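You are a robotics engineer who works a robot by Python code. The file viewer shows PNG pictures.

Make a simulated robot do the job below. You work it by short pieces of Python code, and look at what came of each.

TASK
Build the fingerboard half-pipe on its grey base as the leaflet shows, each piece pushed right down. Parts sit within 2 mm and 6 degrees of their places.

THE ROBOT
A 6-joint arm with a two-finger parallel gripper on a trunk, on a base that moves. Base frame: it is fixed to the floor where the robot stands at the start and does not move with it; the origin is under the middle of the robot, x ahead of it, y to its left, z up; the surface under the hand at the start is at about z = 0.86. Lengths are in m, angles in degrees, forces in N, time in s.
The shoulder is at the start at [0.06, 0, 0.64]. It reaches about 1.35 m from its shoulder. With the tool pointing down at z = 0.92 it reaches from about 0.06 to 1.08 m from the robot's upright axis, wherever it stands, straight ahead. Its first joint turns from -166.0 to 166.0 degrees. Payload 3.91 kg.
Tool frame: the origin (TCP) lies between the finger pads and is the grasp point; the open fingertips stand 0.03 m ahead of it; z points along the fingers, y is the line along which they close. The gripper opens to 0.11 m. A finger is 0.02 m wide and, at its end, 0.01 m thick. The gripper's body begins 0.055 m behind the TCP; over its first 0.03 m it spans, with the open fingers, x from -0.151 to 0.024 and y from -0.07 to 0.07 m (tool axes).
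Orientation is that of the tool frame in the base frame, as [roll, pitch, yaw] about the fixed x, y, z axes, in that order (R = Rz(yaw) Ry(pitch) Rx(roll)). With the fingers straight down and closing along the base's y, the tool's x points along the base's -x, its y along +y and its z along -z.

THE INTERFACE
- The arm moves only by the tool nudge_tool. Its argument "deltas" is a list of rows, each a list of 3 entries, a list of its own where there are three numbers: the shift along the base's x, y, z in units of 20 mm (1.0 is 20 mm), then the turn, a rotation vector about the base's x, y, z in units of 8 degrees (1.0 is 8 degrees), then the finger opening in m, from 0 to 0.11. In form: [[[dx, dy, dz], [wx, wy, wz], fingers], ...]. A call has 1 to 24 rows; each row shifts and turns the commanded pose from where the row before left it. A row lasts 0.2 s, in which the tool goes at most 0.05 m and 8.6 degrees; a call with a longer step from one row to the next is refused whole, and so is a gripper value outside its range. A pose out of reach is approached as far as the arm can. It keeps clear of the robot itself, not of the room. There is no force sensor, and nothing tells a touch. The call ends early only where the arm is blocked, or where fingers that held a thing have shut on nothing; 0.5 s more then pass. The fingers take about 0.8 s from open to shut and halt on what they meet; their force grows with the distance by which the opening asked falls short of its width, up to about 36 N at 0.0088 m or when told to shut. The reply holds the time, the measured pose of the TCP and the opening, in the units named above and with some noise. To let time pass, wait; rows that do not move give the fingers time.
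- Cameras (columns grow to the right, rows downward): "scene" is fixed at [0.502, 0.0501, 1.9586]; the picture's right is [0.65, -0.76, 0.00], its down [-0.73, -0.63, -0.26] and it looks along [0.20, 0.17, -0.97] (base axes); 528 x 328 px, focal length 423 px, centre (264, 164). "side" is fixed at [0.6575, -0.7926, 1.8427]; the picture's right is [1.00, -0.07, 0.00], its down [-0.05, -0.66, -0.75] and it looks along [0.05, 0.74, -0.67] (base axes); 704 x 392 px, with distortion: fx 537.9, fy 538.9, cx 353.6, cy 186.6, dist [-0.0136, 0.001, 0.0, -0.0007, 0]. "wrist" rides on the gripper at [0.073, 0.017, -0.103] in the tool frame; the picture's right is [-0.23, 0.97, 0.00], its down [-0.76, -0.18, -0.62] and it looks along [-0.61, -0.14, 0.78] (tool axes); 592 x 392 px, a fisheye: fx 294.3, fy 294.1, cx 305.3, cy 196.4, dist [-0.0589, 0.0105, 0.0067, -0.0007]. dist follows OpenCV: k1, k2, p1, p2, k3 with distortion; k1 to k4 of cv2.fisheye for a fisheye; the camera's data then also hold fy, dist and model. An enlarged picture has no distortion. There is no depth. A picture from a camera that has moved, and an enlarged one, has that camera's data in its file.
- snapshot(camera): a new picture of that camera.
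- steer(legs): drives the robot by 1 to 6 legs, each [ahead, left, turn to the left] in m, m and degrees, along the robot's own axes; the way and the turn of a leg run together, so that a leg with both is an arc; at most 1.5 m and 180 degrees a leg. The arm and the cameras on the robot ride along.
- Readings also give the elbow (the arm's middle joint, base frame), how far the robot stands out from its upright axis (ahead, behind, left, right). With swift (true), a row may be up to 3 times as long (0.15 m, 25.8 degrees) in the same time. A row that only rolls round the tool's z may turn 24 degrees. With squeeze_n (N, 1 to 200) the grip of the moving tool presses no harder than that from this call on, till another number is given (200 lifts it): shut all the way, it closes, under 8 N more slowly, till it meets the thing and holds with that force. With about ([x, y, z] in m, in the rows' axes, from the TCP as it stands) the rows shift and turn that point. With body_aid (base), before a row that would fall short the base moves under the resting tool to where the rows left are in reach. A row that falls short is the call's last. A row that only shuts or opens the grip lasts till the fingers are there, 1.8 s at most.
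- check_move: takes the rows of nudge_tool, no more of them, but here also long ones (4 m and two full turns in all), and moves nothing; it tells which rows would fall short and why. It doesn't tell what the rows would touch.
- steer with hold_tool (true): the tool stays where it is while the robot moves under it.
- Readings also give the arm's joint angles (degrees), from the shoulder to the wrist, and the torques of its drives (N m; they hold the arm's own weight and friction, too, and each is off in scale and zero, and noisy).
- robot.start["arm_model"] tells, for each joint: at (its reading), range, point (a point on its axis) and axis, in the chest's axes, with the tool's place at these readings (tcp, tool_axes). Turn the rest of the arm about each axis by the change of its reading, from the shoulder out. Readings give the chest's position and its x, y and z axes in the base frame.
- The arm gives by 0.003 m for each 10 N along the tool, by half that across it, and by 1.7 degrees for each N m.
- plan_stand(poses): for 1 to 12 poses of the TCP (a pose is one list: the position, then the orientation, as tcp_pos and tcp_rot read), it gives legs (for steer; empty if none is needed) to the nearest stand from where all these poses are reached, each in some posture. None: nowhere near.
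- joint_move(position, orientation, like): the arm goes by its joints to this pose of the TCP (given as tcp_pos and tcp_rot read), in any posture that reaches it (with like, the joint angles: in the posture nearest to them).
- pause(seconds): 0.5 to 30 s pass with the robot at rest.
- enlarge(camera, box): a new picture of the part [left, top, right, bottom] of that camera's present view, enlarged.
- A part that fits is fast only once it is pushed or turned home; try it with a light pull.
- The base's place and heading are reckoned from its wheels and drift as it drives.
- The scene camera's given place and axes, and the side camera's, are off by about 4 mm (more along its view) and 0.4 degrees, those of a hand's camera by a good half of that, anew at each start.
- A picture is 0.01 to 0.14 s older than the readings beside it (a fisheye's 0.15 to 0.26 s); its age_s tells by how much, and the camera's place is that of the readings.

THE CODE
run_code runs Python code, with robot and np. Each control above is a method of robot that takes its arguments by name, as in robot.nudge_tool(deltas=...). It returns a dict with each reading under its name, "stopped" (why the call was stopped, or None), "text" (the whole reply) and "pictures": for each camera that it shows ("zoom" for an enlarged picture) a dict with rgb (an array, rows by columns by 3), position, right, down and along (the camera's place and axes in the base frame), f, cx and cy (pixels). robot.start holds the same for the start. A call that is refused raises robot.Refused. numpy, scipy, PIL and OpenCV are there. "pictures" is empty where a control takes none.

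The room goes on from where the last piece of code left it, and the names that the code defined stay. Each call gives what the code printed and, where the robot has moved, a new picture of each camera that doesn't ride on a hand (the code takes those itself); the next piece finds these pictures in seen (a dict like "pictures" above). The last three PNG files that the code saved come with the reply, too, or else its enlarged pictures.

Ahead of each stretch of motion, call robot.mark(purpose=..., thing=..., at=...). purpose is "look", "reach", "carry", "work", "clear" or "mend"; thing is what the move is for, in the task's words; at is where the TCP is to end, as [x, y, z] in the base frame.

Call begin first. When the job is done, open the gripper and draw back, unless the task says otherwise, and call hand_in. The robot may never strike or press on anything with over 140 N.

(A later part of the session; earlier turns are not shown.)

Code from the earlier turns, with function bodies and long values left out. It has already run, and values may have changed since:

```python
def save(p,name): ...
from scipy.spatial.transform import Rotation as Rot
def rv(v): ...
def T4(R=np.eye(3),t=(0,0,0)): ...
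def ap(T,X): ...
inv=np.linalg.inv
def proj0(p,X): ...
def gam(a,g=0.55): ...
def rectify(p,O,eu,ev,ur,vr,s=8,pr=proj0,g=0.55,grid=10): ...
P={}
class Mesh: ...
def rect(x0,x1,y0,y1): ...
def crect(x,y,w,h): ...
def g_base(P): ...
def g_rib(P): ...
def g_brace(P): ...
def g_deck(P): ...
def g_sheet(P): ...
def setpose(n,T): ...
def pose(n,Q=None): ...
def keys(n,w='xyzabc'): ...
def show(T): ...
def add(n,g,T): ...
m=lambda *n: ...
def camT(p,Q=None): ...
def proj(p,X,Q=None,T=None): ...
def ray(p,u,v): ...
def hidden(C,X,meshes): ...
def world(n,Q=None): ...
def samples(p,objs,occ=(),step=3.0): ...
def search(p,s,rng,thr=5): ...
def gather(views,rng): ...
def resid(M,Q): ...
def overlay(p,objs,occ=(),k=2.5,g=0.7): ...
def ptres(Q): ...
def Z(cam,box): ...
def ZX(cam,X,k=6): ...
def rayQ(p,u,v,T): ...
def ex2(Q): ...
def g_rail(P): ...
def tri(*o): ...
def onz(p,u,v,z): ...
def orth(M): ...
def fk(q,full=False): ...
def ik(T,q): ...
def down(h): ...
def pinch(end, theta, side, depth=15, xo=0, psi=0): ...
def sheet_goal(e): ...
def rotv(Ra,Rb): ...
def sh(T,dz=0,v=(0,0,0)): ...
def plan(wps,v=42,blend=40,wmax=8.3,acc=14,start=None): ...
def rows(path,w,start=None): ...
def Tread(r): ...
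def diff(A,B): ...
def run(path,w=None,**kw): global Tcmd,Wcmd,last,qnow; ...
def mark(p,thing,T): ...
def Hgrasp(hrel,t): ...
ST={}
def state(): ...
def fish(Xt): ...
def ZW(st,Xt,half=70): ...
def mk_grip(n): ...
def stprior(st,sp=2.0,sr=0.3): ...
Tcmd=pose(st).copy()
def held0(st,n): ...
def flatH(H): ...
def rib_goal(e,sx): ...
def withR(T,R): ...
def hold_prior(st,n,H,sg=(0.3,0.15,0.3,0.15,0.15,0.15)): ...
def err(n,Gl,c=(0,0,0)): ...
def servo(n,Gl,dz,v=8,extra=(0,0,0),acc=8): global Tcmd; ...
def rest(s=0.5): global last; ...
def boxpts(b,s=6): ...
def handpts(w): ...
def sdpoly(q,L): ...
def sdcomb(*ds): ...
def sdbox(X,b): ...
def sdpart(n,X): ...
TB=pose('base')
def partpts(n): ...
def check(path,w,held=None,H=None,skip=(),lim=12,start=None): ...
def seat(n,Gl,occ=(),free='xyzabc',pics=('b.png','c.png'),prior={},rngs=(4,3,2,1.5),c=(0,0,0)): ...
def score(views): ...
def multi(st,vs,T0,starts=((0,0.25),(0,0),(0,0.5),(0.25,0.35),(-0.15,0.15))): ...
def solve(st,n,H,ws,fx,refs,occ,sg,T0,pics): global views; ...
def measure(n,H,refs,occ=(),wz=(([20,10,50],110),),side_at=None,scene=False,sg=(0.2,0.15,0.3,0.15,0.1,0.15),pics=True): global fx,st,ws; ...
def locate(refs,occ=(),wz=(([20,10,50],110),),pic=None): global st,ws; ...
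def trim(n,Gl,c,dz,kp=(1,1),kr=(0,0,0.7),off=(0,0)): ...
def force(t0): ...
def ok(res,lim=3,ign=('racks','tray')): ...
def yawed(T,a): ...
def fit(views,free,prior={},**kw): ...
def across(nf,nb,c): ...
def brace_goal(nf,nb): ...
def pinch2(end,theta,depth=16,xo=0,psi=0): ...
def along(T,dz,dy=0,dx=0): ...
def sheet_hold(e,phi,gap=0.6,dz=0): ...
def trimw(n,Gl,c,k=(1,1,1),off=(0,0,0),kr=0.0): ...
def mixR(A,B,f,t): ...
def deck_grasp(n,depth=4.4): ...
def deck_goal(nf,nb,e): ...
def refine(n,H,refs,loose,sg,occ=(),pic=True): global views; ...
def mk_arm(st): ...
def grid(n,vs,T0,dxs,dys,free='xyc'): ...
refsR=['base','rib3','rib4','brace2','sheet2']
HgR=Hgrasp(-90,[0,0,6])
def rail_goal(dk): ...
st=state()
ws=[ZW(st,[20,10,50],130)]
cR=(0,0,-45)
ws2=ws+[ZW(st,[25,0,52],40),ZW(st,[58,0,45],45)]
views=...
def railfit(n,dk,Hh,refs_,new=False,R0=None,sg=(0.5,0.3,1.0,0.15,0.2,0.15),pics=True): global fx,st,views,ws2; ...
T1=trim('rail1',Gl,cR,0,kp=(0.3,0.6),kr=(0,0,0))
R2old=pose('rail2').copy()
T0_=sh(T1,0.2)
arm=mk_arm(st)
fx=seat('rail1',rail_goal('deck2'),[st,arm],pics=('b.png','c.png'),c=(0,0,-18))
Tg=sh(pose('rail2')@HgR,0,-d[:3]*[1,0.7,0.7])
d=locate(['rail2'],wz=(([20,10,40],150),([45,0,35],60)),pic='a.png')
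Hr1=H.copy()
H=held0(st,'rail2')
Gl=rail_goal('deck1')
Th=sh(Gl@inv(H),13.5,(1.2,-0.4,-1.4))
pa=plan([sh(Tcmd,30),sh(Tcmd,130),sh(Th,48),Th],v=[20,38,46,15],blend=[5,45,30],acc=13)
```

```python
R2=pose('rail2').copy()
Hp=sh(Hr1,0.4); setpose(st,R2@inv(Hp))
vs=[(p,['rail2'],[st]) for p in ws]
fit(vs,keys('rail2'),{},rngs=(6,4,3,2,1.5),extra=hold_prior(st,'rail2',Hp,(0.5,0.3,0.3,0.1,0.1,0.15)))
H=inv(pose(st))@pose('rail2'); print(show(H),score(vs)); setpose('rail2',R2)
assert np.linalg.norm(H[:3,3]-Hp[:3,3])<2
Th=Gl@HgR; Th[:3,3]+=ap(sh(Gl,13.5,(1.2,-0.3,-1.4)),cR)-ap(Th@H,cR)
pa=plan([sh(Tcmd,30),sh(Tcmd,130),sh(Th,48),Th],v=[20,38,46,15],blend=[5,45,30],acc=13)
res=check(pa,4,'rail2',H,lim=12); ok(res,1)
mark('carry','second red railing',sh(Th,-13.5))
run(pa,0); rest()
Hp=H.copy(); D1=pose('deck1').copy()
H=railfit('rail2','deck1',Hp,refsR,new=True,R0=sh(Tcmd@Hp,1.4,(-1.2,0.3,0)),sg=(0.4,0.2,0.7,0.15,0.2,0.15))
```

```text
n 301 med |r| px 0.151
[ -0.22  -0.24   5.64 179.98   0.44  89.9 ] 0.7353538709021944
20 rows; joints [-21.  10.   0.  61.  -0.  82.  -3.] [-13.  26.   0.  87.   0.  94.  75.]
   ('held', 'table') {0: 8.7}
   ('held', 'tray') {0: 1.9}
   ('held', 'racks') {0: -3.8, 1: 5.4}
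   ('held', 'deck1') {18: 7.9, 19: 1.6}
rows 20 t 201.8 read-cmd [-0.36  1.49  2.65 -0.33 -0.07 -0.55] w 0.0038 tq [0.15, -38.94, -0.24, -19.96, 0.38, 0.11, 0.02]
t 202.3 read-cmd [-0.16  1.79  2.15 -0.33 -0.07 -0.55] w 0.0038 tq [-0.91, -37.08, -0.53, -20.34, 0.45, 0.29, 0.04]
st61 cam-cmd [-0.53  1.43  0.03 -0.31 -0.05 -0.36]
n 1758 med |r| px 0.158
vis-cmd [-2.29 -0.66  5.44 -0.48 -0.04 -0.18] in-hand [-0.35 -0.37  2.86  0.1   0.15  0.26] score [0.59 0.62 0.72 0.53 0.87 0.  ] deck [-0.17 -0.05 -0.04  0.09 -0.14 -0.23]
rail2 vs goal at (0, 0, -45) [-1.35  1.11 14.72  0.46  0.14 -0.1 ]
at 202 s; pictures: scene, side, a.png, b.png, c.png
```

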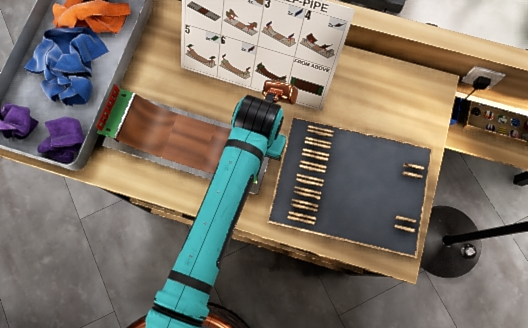

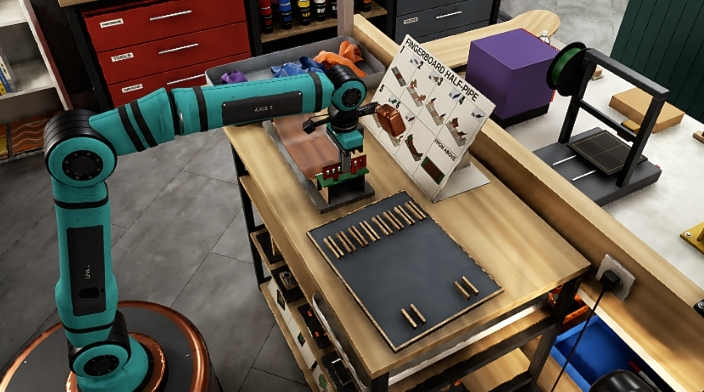

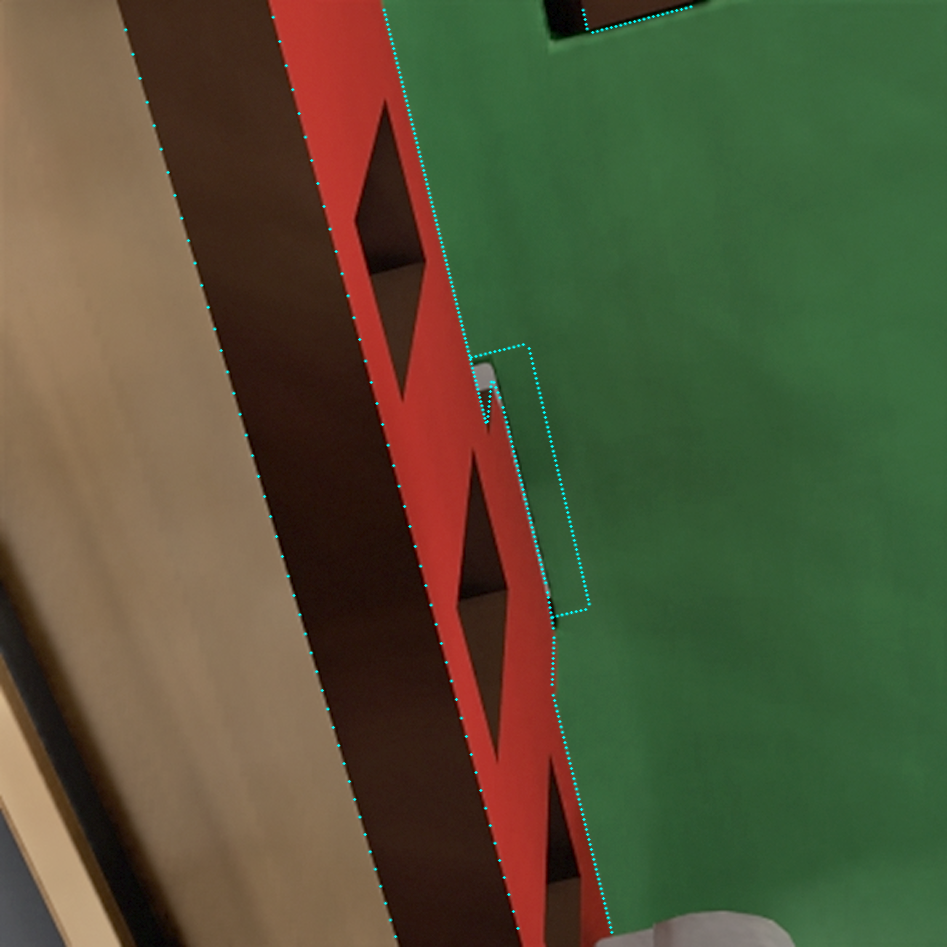

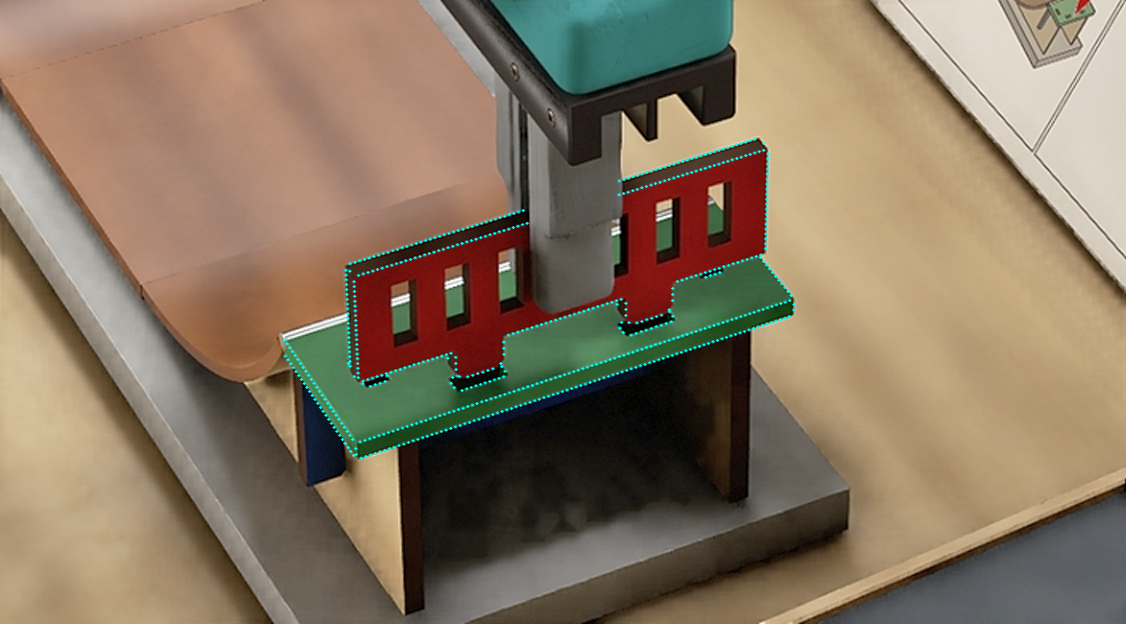

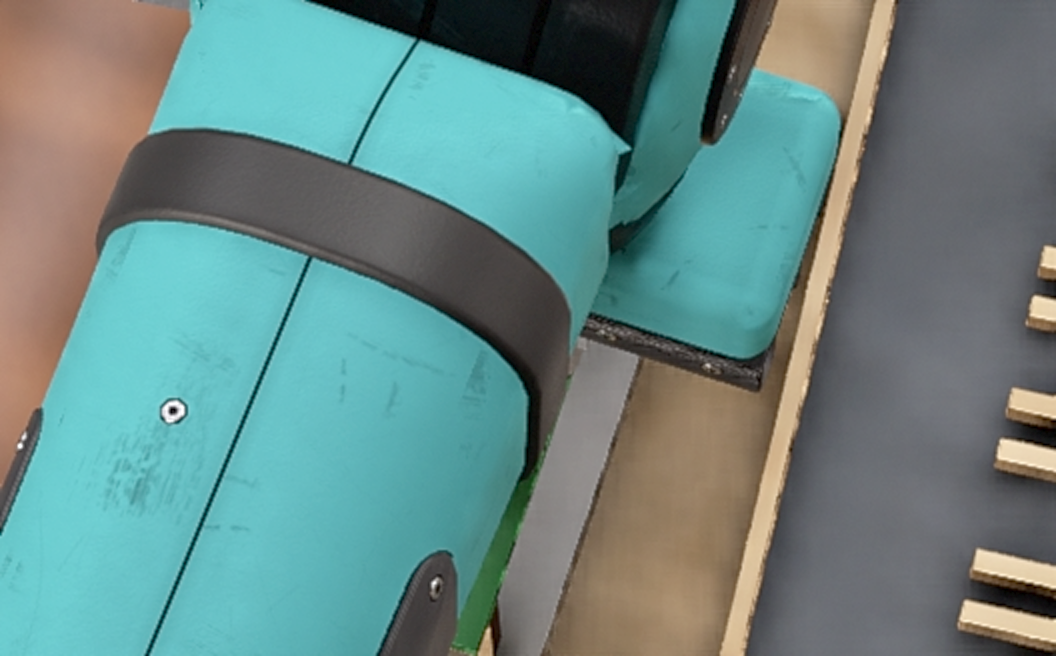

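```python
fx=fx[:1]; sols=[]
for dx in (0.3,1.0,1.7):
  for dz in (12.8,13.8):
    setpose('deck1',D1)
    Hs=railfit('rail2','deck1',Hr1,refsR,R0=rail_goal('deck1')@T4(np.eye(3),[dx,0.3,dz]),sg=(0.3,0.15,0.3,0.15,0.15,0.15),pics=False)
    sols.append((score(views),Hs,pose('rail2').copy(),pose('deck1').copy(),pose(st).copy()))
print([round(s[0],3) for s in sols])
b=max(sols,key=lambda s:s[0]); H=b[1]; setpose('rail2',b[2]); setpose('deck1',b[3]); setpose(st,b[4]); err('rail2',rail_goal('deck1'),cR)
save(overlay(ws2[2],['rail2','deck1'],[st],k=1.6),'a.png'); save(overlay(fx[0],['rail2','deck1'],refsR+[st,st+'arm'],k=1.6),'b.png'); save(overlay(ws2[0],['rail2','deck1']+refsR,[st],k=1.6),'c.png')
```

```text
n 1966 med |r| px 0.155
vis-cmd [-2.01  0.82  1.35 -0.36 -0.03 -0.4 ] in-hand [-0.05 -0.06  0.82 -0.18  0.06  0.04] score [0.71 0.75 0.68 0.72 0.88] deck [ 0.08 -0.02  0.01 -0.05  0.04 -0.  ]
rail2 vs goal at (0, 0, -45) [ 0.34  0.67 13.16  0.05  0.11 -0.54]
n 1966 med |r| px 0.155
vis-cmd [-2.01  0.82  1.35 -0.36 -0.03 -0.4 ] in-hand [-0.05 -0.06  0.82 -0.18  0.06  0.04] score [0.71 0.75 0.68 0.72 0.88] deck [ 0.08 -0.02  0.01 -0.05  0.04 -0.  ]
rail2 vs goal at (0, 0, -45) [ 0.34  0.67 13.16  0.05  0.11 -0.54]
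n 1966 med |r| px 0.155
vis-cmd [-2.01  0.82  1.35 -0.36 -0.03 -0.4 ] in-hand [-0.05 -0.06  0.82 -0.18  0.06  0.04] score [0.71 0.75 0.68 0.72 0.88] deck [ 0.08 -0.02  0.01 -0.05  0.04 -0.  ]
rail2 vs goal at (0, 0, -45) [ 0.34  0.67 13.16  0.05  0.11 -0.54]
n 1966 med |r| px 0.155
vis-cmd [-2.01  0.82  1.35 -0.36 -0.03 -0.4 ] in-hand [-0.05 -0.06  0.82 -0.18  0.06  0.04] score [0.71 0.75 0.68 0.72 0.88] deck [ 0.08 -0.02  0.01 -0.05  0.04 -0.  ]
rail2 vs goal at (0, 0, -45) [ 0.34  0.67 13.16  0.05  0.11 -0.54]
n 1966 med |r| px 0.155
vis-cmd [-2.01  0.82  1.35 -0.36 -0.03 -0.4 ] in-hand [-0.05 -0.06  0.82 -0.18  0.06  0.04] score [0.71 0.75 0.68 0.72 0.88] deck [ 0.08 -0.02  0.01 -0.05  0.04 -0.  ]
rail2 vs goal at (0, 0, -45) [ 0.34  0.67 13.16  0.05  0.11 -0.54]
n 1823 med |r| px 0.167
vis-cmd [-2.37  1.96  1.37 -0.43  0.03 -0.37] in-hand [-0.19 -0.18  1.8  -0.23  0.01  0.03] score [0.69 0.73 0.67 0.68 0.8 ] deck [ 0.15 -0.01  0.01 -0.06  0.09  0.06]
rail2 vs goal at (0, 0, -45) [ 1.41  0.51 12.21  0.02  0.12 -0.57]
[np.float64(0.769), np.float64(0.769), np.float64(0.769), np.float64(0.769), np.float64(0.769), np.float64(0.727)]
rail2 vs goal at (0, 0, -45) [ 0.34  0.67 13.16  0.05  0.11 -0.54]
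at 202 s; pictures: a.png, b.png, c.png
```

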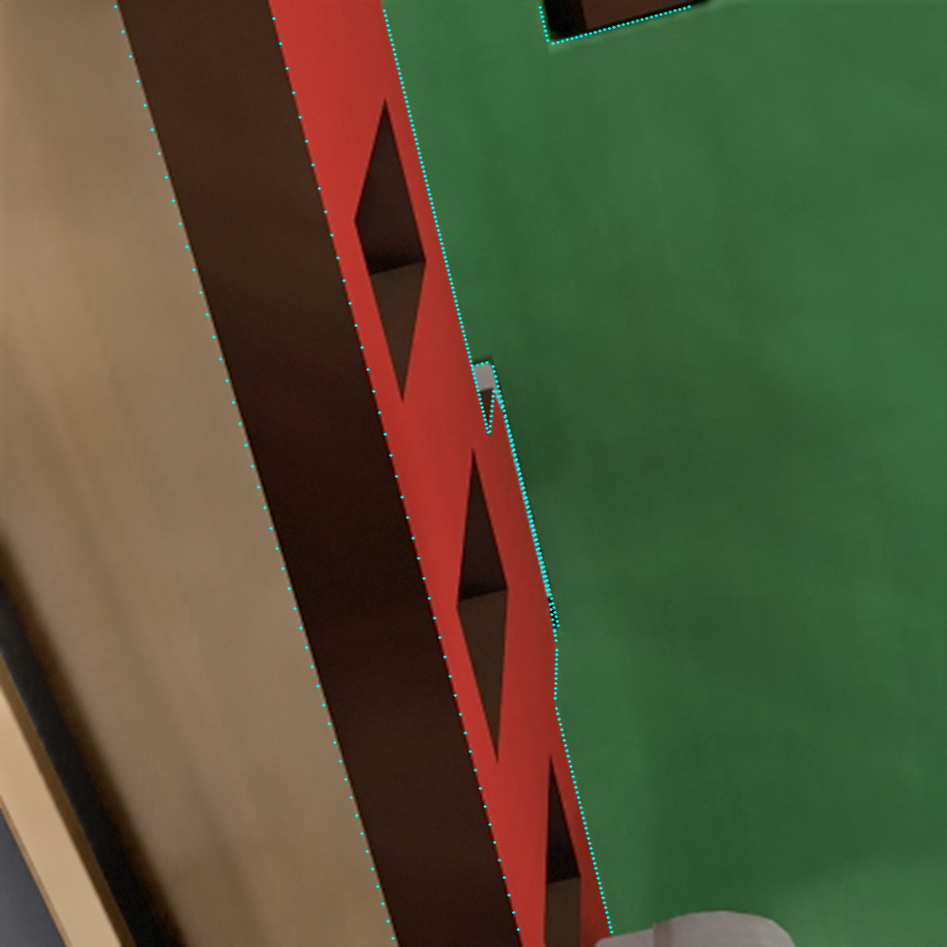

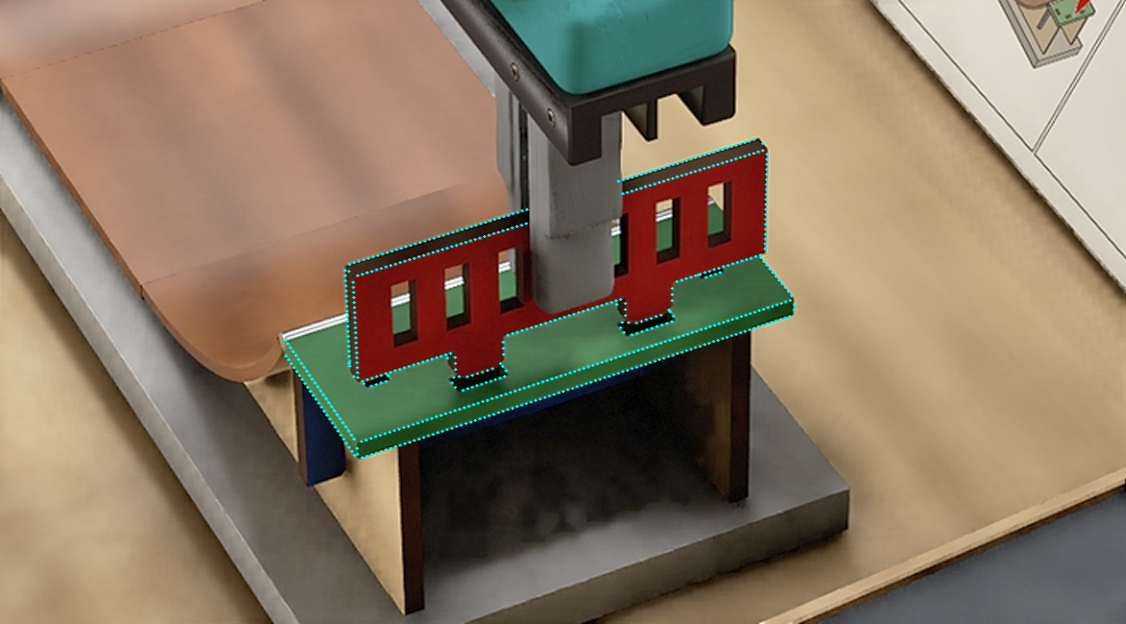

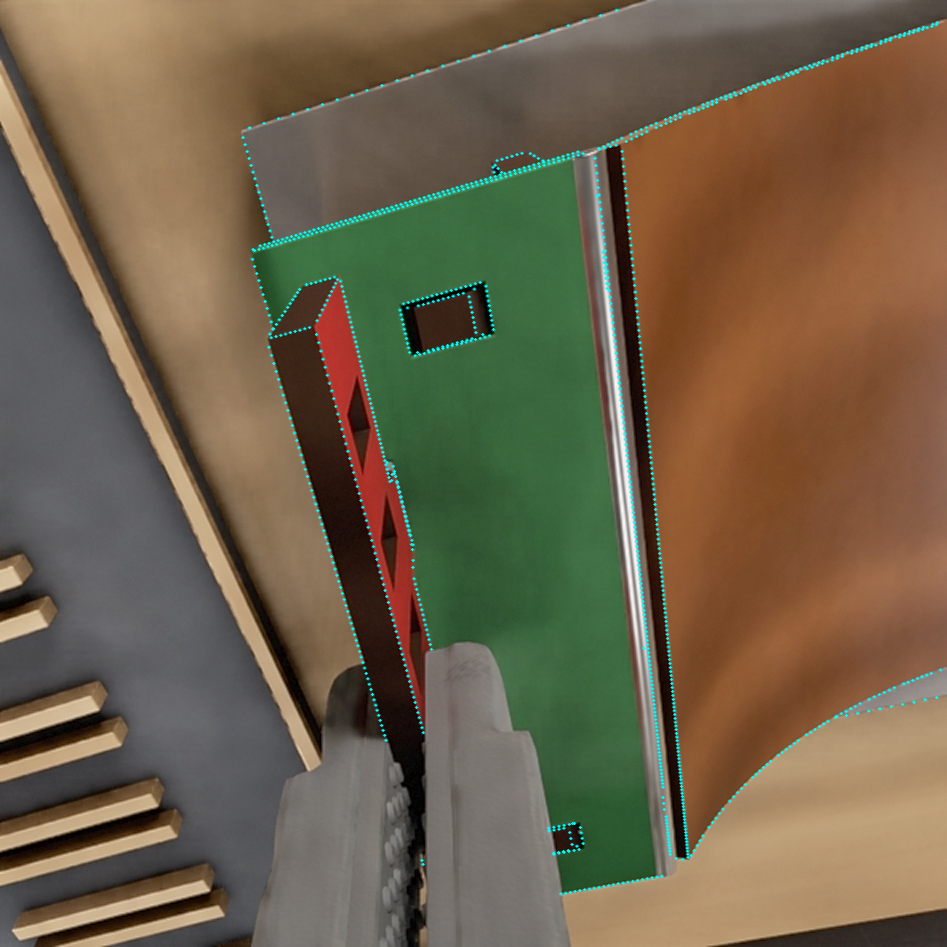

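```python
Gl=rail_goal('deck1'); tq0=np.array(last['joint torques']); Rprev=pose('rail2').copy(); Tprev=Tcmd.copy()
T1=trim('rail2',Gl,cR,0,kp=(0.7,0.9),kr=(0,0,0.7)); print(diff(Tcmd,T1))
mark('carry','second red railing',T1)
run([sh(T1,z) for z in (12.4,11.4,10.3,9.1,7.9,6.8)],0); f=force(tq0)
D1=pose('deck1').copy()
H2=railfit('rail2','deck1',H,refsR,new=True,R0=Tcmd@inv(Tprev)@Rprev,sg=(0.2,0.15,0.3,0.15,0.1,0.15))
```

```text
[  0.64  -0.   -13.16   0.     0.     0.38]
rows 6 t 203.9 read-cmd [-1.    2.    2.32 -0.41  0.11 -0.33] w 0.0038 tq [0.05, -38.5, -0.89, -20.7, 0.33, 0.32, -0.01]
push N -1.5
st62 cam-cmd [-0.84  0.59  1.44 -0.45  0.05 -0.35]
n 1929 med |r| px 0.169
vis-cmd [-2.29  0.66  2.09 -0.48  0.01 -0.28] in-hand [-0.01 -0.01  0.15 -0.01  0.01 -0.01] score [0.68 0.69 0.64 0.67 0.86 0.  ] deck [-0.01  0.03  0.02 -0.    0.01  0.09]
rail2 vs goal at (0, 0, -45) [-0.06  0.44  7.38  0.14  0.2  -0.12]
at 204 s; pictures: scene, side, a.png, b.png, c.png
```

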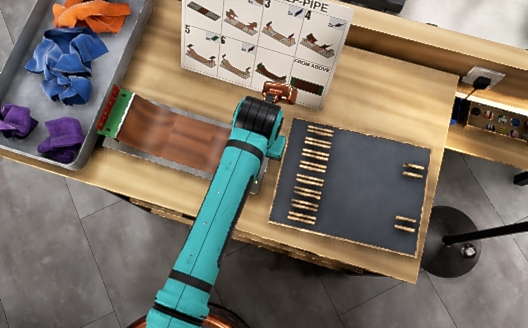

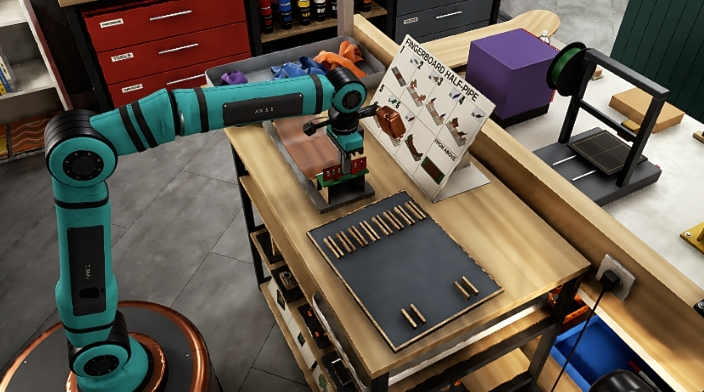

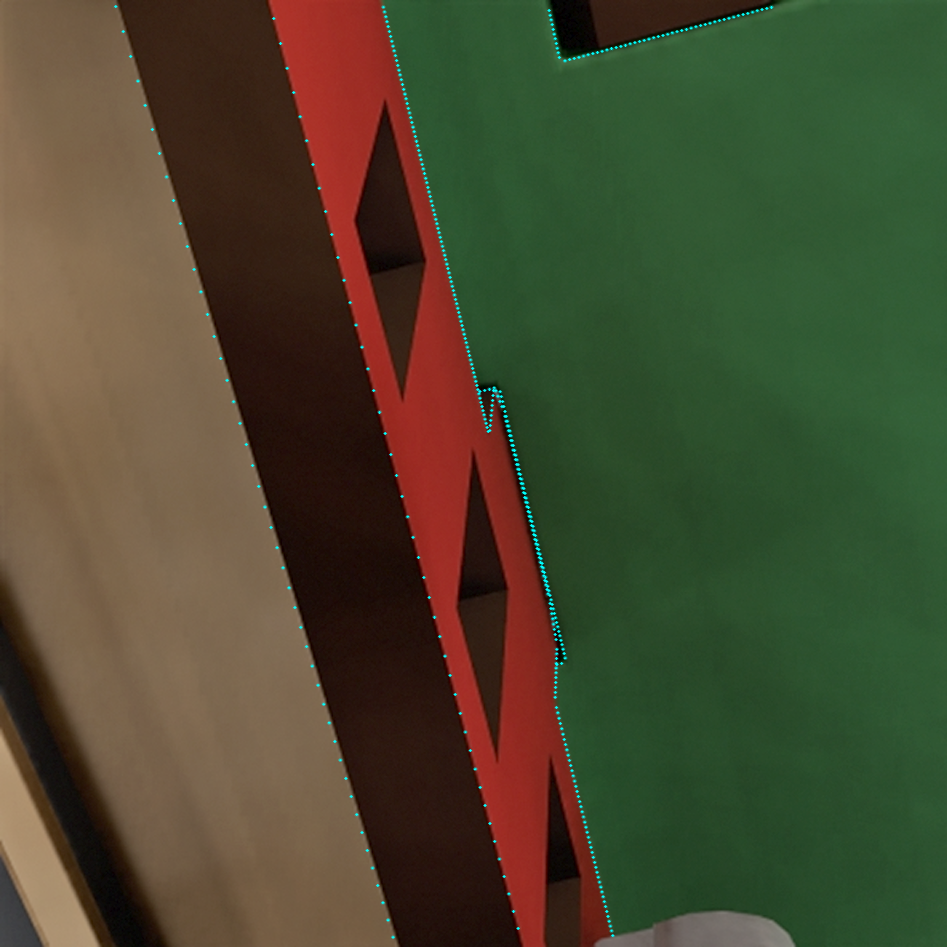

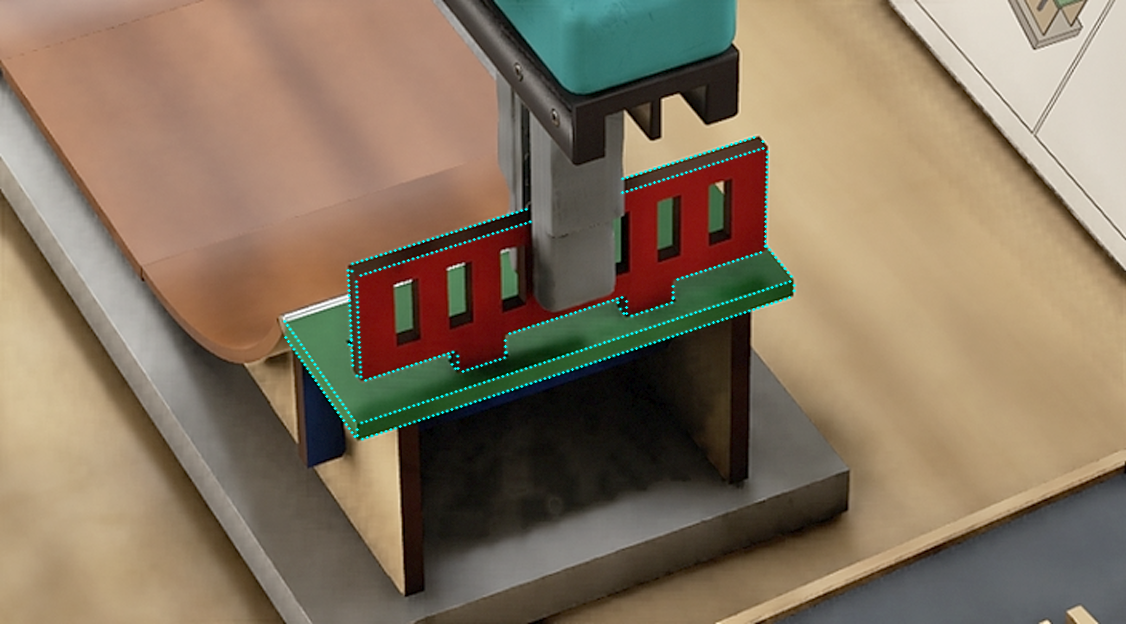

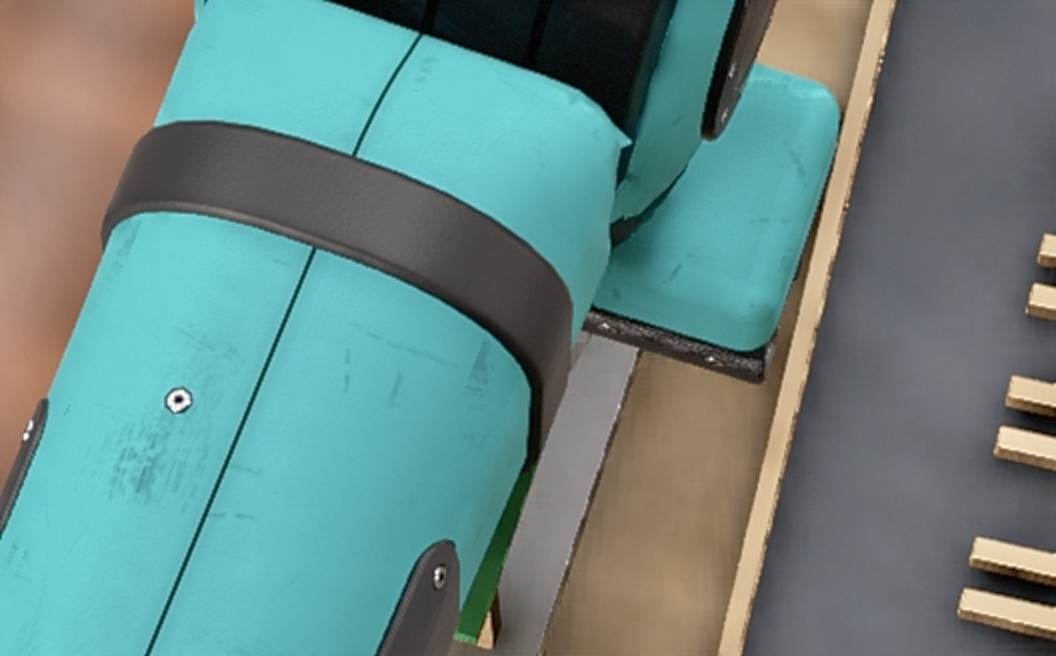

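```python
Gl=rail_goal('deck1'); Rprev=pose('rail2').copy(); Tprev=Tcmd.copy(); tq0=np.array(last['joint torques'])
T1=trim('rail2',Gl,cR,0,kp=(0,0.4),kr=(0,0,0))
mark('work','second red railing',T1)
run([sh(T1,z) for z in (5.2,2.8,0.5,-1.3,-2.7,-3.7)],0); f=force(tq0)
H2=railfit('rail2','deck1',H,refsR,new=True,R0=T1@inv(Tprev)@Rprev,sg=(0.2,0.15,0.4,0.15,0.2,0.15))
err('rail2',rail_goal('deck1')); err('deck1',deck_goal('rib3','rib4',-1),(0,25,0))
T0_=sh(T1,0.2)
Tend=sh(T0_,125,(-110,-170,0))
pa=plan([sh(T0_,28),sh(T0_,85),Tend],v=[22,35,44],blend=[5,42],acc=13,start=T0_)
w=np.interp(np.arange(len(pa)),[0,3,len(pa)-3,len(pa)],[20,20,80,80])
res=check(pa,w,lim=40,start=T0_)
save(overlay(ws2[0],['rail2','deck1']+refsR,[st],k=1.6),'c.png')
```

```text
rows 6 t 205.2 read-cmd [-2.16  1.94  7.3  -0.15  0.01 -0.33] w 0.0038 tq [-0.13, -32.35, -0.96, -16.53, 0.38, 0.15, 0.03]
push N 8.4
st63 cam-cmd [-1.75  1.33  6.67 -0.27 -0.2  -0.37]
n 1751 med |r| px 0.144
vis-cmd [-2.96  0.7   5.62 -0.34 -0.28 -0.31] in-hand [ 0.04  0.03 -0.18  0.02  0.06 -0.01] score [0.59 0.64 0.68 0.52 0.79 0.  ] deck [ 0.02  0.08  0.04 -0.02 -0.05  0.03]
rail2 vs goal at (0, 0, -45) [ 0.22  0.71  0.12 -0.09  0.19 -0.18]
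rail2 vs goal at (0, 0, 0) [ 0.36  0.78  0.12 -0.09  0.19 -0.18]
rib gap 99.89 angle -0.01
deck1 vs goal at (0, 25, 0) [-0.2   0.23  0.01 -0.13  0.06 -0.06]
11 rows; joints [-21.  -4.   0.  80.  -0.  83. -15.] [-8. 10.  0. 91. -0. 94. -3.]
   ('fingers', 'rib4') {0: 37.9}
   ('fingers', 'brace2') {0: 21.2, 1: 31.6}
   ('fingers', 'rail2') {0: 5.8, 1: 5.7, 2: 9.6, 3: 34.5}
   ('fingers', 'sheet2') {0: 29.2, 1: 36.2}
   ('fingers', 'deck1') {0: 12.3, 1: 23.4}
at 205 s; pictures: scene, side, a.png, b.png, c.png
```

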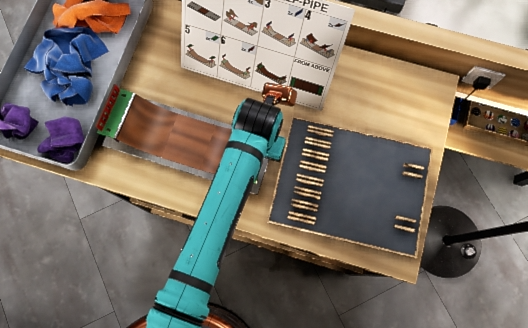

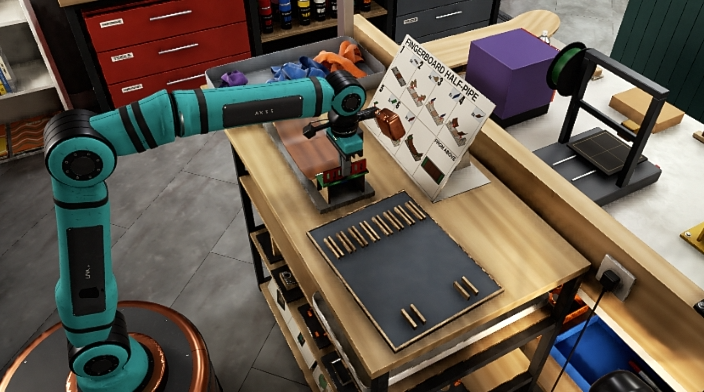

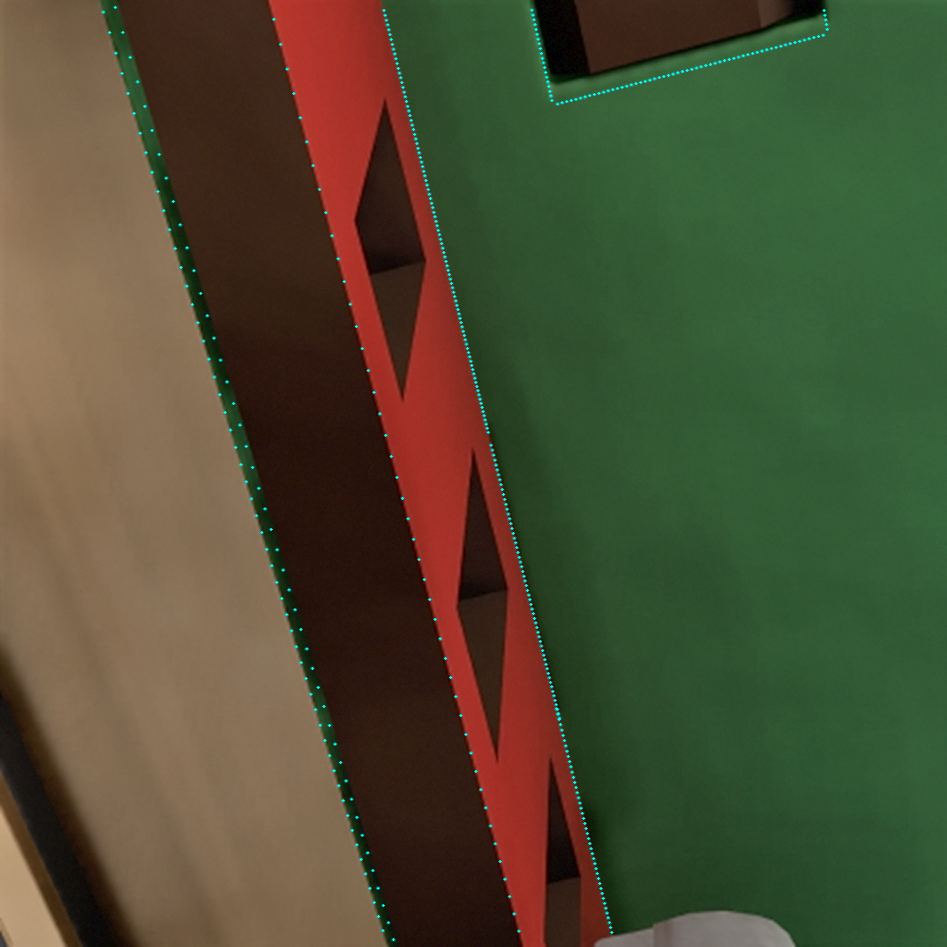

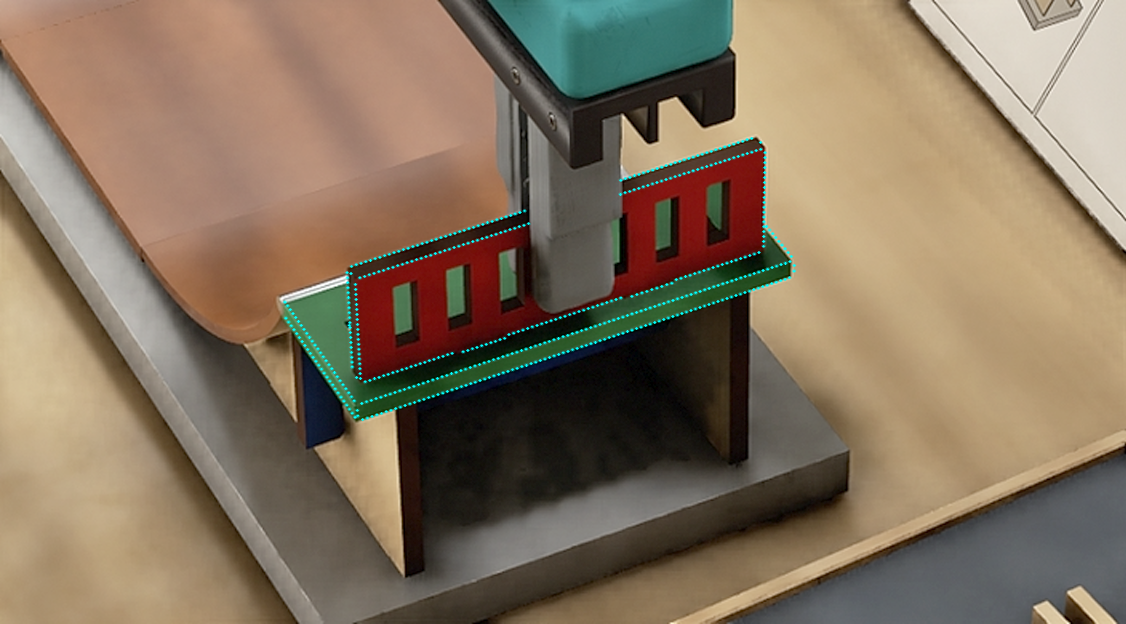

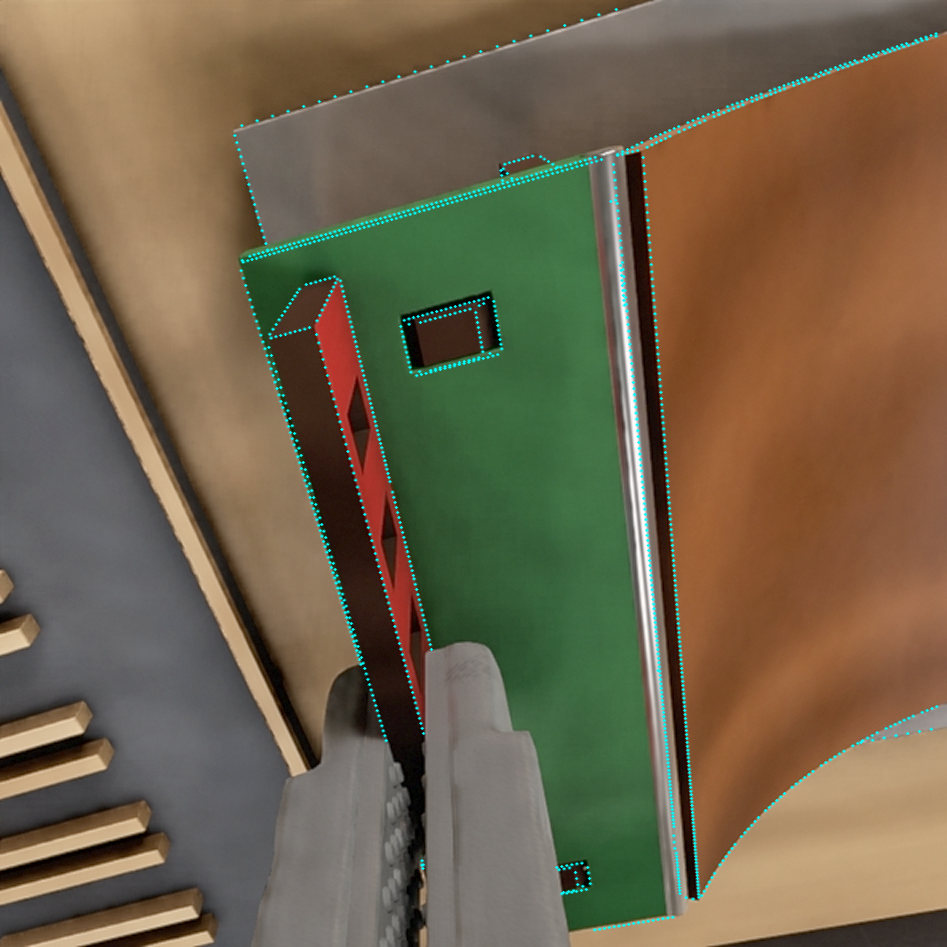

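```python
arm=st+'arm'; fx=fx[:1]
sv={n:pose(n).copy() for n in ['deck1','rail2','rib3','rib4',st]}
def inB(n,c=(0,0,0)): 
    D=inv(TB)@pose(n); return np.round(np.r_[ap(D,c),Rot.from_matrix(D[:3,:3]).as_euler('xyz',degrees=True)],2)
print('before: deck1 in base',inB('deck1',(0,25,0)),' deck2',inB('deck2',(0,25,0)),' rail1',inB('rail1',(0,0,-18)))
sols=[]
for dxx in (0,-0.5,-1.0,-1.5):
    for n in sv: setpose(n,sv[n])
    setpose('deck1',sh(sv['deck1'],0,TB[:3,0]*dxx))
    views=[(p,['deck1','rail2','base'],[st,'rib3','rib4','brace2','sheet2']) for p in ws2]+[(p,['rail2','deck1'],refsR+[st,arm]) for p in fx]
    pr=stprior(st,2,0.15)
    for k,s in zip(keys('deck1'),(2,2,0.2,0.2,0.2,0.5)): pr[k]=(P[k],s)
    fit(views,keys(st)+keys('rail2')+keys('deck1'),pr,rngs=(5,4,3,2,1.5,1.2),extra=hold_prior(st,'rail2',H,(0.2,0.15,0.4,0.15,0.2,0.15)),verbose=False)
    print(dxx,np.round([score([v]) for v in views],2),'deck',inB('deck1',(0,25,0)),'rail',inB('rail2',(0,0,-18)),'vis-cmd',diff(Tcmd,pose(st)))
    sols.append((score(views),{n:pose(n).copy() for n in sv}))
b=max(sols,key=lambda s:s[0])
for n in sv: setpose(n,b[1][n])
err('rail2',rail_goal('deck1'),cR)
save(overlay(ws2[1],['rail2','deck1']+refsR,[st],k=1.6),'a.png'); save(overlay(fx[0],['rail2','deck1']+refsR,[st,arm],k=2),'b.png')
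```

```text
before: deck1 in base [  -0.23 -187.49   69.94   -0.13    0.06   -0.06]  deck2 [  0.01 187.78  69.95  -0.11  -0.08 179.76]  rail1 [  0.44 203.58  88.3    0.04  -0.21  89.77]
0 [0.63 0.64 0.68 0.55 0.79] deck [  -0.36 -187.46   69.84   -0.33    0.11   -0.02] rail [  -1.06 -202.69   88.      0.03    0.2    89.81] vis-cmd [-2.99  0.64  5.7  -0.28 -0.14 -0.26]
-0.5 [0.74 0.79 0.75 0.73 0.85] deck [  -1.02 -187.48   69.94   -0.17    0.11   -0.01] rail [  -1.01 -202.73   88.04    0.04    0.18   89.8 ] vis-cmd [-2.89  0.62  5.63 -0.28 -0.09 -0.27]
-1.0 [0.74 0.79 0.75 0.73 0.85] deck [  -1.02 -187.48   69.94   -0.17    0.11   -0.01] rail [  -1.01 -202.73   88.04    0.04    0.18   89.8 ] vis-cmd [-2.89  0.62  5.63 -0.28 -0.09 -0.27]
-1.5 [0.74 0.79 0.75 0.73 0.85] deck [  -1.02 -187.48   69.94   -0.17    0.11   -0.01] rail [  -1.01 -202.73   88.04    0.04    0.18   89.8 ] vis-cmd [-2.89  0.62  5.63 -0.28 -0.09 -0.27]
rail2 vs goal at (0, 0, -45) [ 0.25 -0.01  0.15 -0.07  0.01 -0.19]
at 205 s; pictures: a.png, b.png
```

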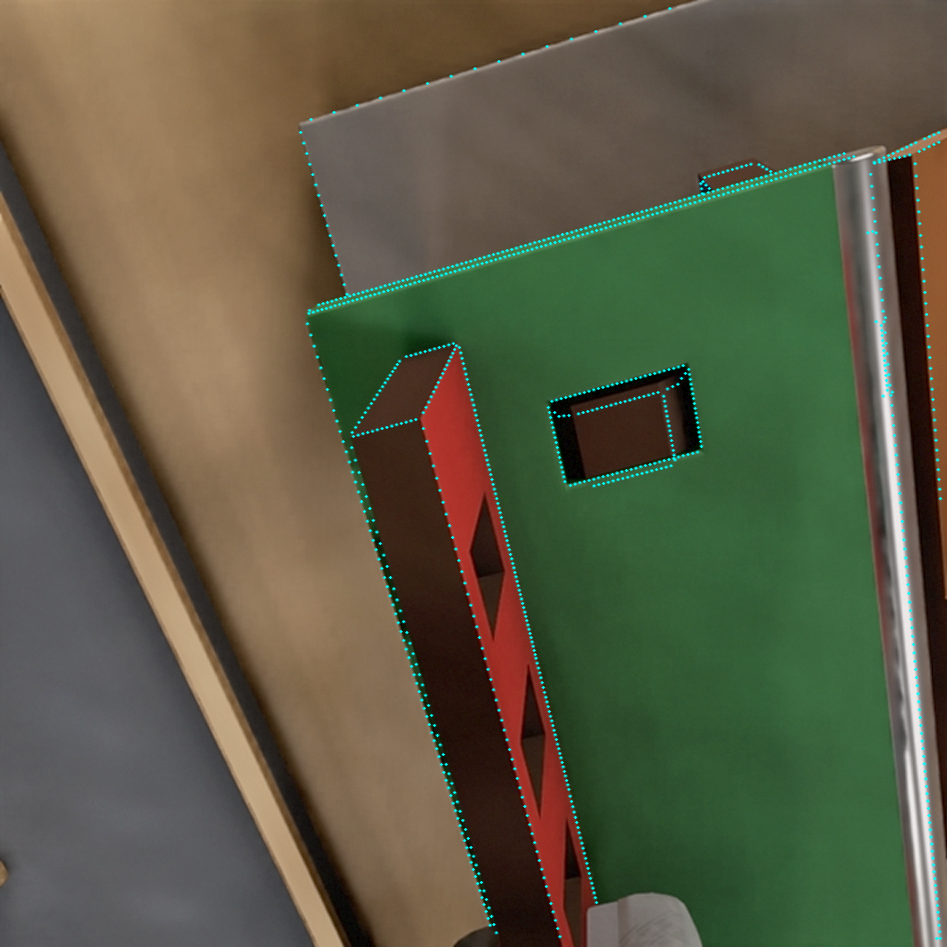

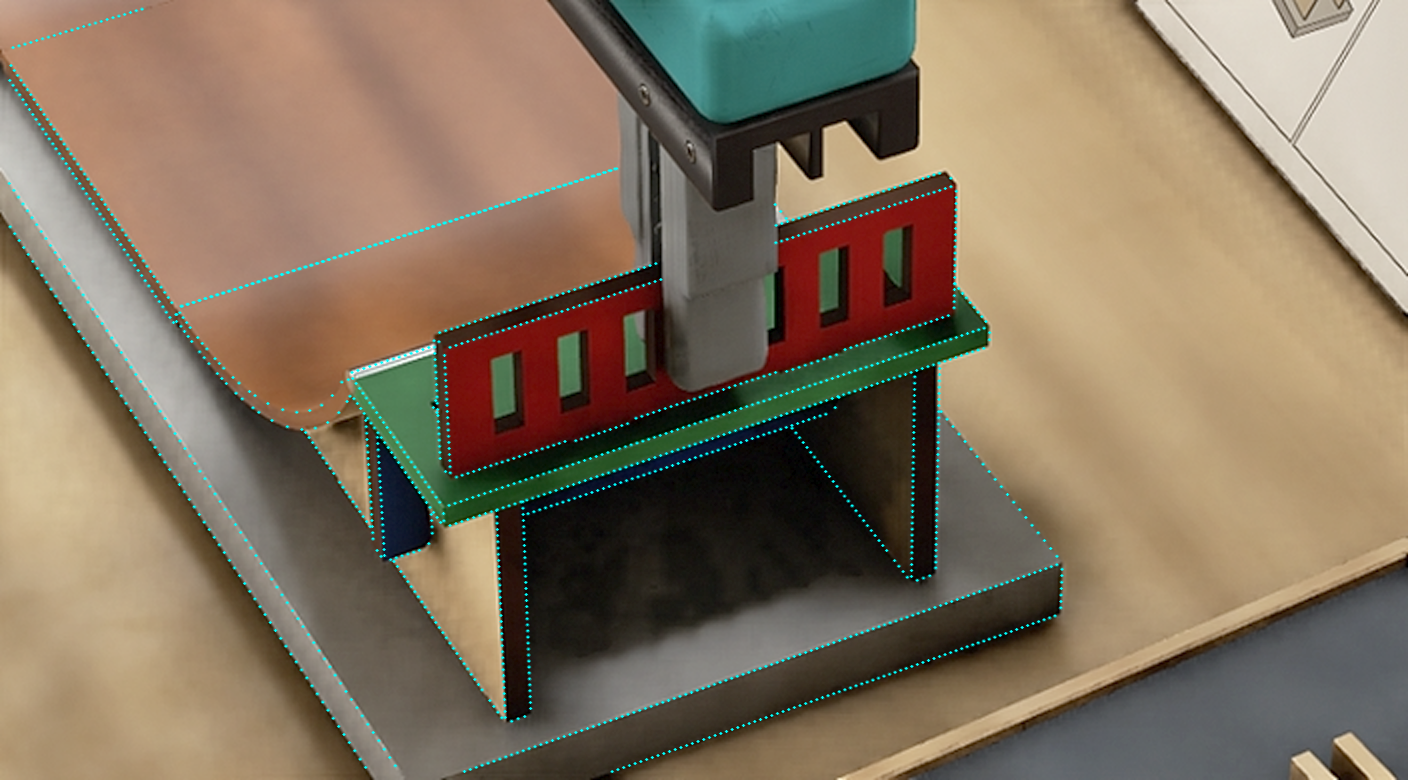

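```python
T2=sh(T1,0.1,TB[:3,0]*0.4)
mark('work','second red railing',T2)
run([sh(T1,-1.4,TB[:3,0]*0.2),T2],0); force(tq0)
R0=sh(pose('rail2'),0,TB[:3,0]*0.9); Dk=sh(pose('deck1'),0,TB[:3,0]*0.9)
st=state(); P[st+'.w']+=1; arm=mk_arm(st)
ws2=[ZW(st,*a) for a in (([20,10,45],110),([40,0,50],70),([25,0,52],40),([58,0,45],45))]; fx=[ZX('side',world('rail2')[0].mean(0))]
sols=[]
for dxx in (-0.6,0,0.6):
    setpose('rail2',sh(R0,0,TB[:3,0]*dxx/2)); setpose(st,pose('rail2')@inv(H)); setpose('deck1',sh(Dk,0,TB[:3,0]*dxx))
    views=[(p,['deck1','rail2','base'],[st,'rib3','rib4','brace2','sheet2']) for p in ws2]+[(p,['rail2','deck1'],refsR+[st,arm]) for p in fx]
    pr=stprior(st,2,0.15)
    for k,s in zip(keys('deck1'),(2,2,0.2,0.2,0.2,0.5)): pr[k]=(P[k],s)
    fit(views,keys(st)+keys('rail2')+keys('deck1'),pr,rngs=(5,4,3,2,1.5,1.2),extra=hold_prior(st,'rail2',H,(0.2,0.15,0.4,0.15,0.2,0.15)),verbose=False)
    print(dxx,np.round([score([v]) for v in views],2),'deck',inB('deck1',(0,25,0)),'rail',inB('rail2',(0,0,-18)),'vis-cmd',diff(Tcmd,pose(st)))
    sols.append((score(views),{n:pose(n).copy() for n in ('deck1','rail2',st)}))
b=max(sols,key=lambda s:s[0])
for n in b[1]: setpose(n,b[1][n])
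save(overlay(ws2[1],['rail2','deck1']+refsR,[st],k=1.6),'a.png')
```

```text
rows 2 t 205.8 read-cmd [-2.02  2.09  3.6  -0.33 -0.07 -0.33] w 0.0038 tq [-0.7, -35.29, -0.29, -19.02, 0.37, 0.26, 0.02]
push N 4.0
st64 cam-cmd [-2.71  0.18  2.01 -0.23 -0.14 -0.43]
-0.6 [0.74 0.79 0.74 0.72 0.85] deck [  -0.3  -187.46   69.91   -0.21    0.08   -0.02] rail [  -0.3  -202.7    88.05    0.03    0.19   89.79] vis-cmd [-2.64  0.76  1.81 -0.28 -0.12 -0.29]
0 [0.74 0.79 0.74 0.72 0.85] deck [  -0.3  -187.46   69.91   -0.22    0.08   -0.02] rail [  -0.3  -202.7    88.05    0.03    0.19   89.79] vis-cmd [-2.64  0.76  1.81 -0.28 -0.12 -0.29]
0.6 [0.74 0.79 0.74 0.72 0.85] deck [  -0.3  -187.46   69.91   -0.22    0.08   -0.02] rail [  -0.3  -202.7    88.04    0.03    0.19   89.79] vis-cmd [-2.64  0.76  1.81 -0.28 -0.12 -0.29]
at 206 s; pictures: scene, side, a.png
```

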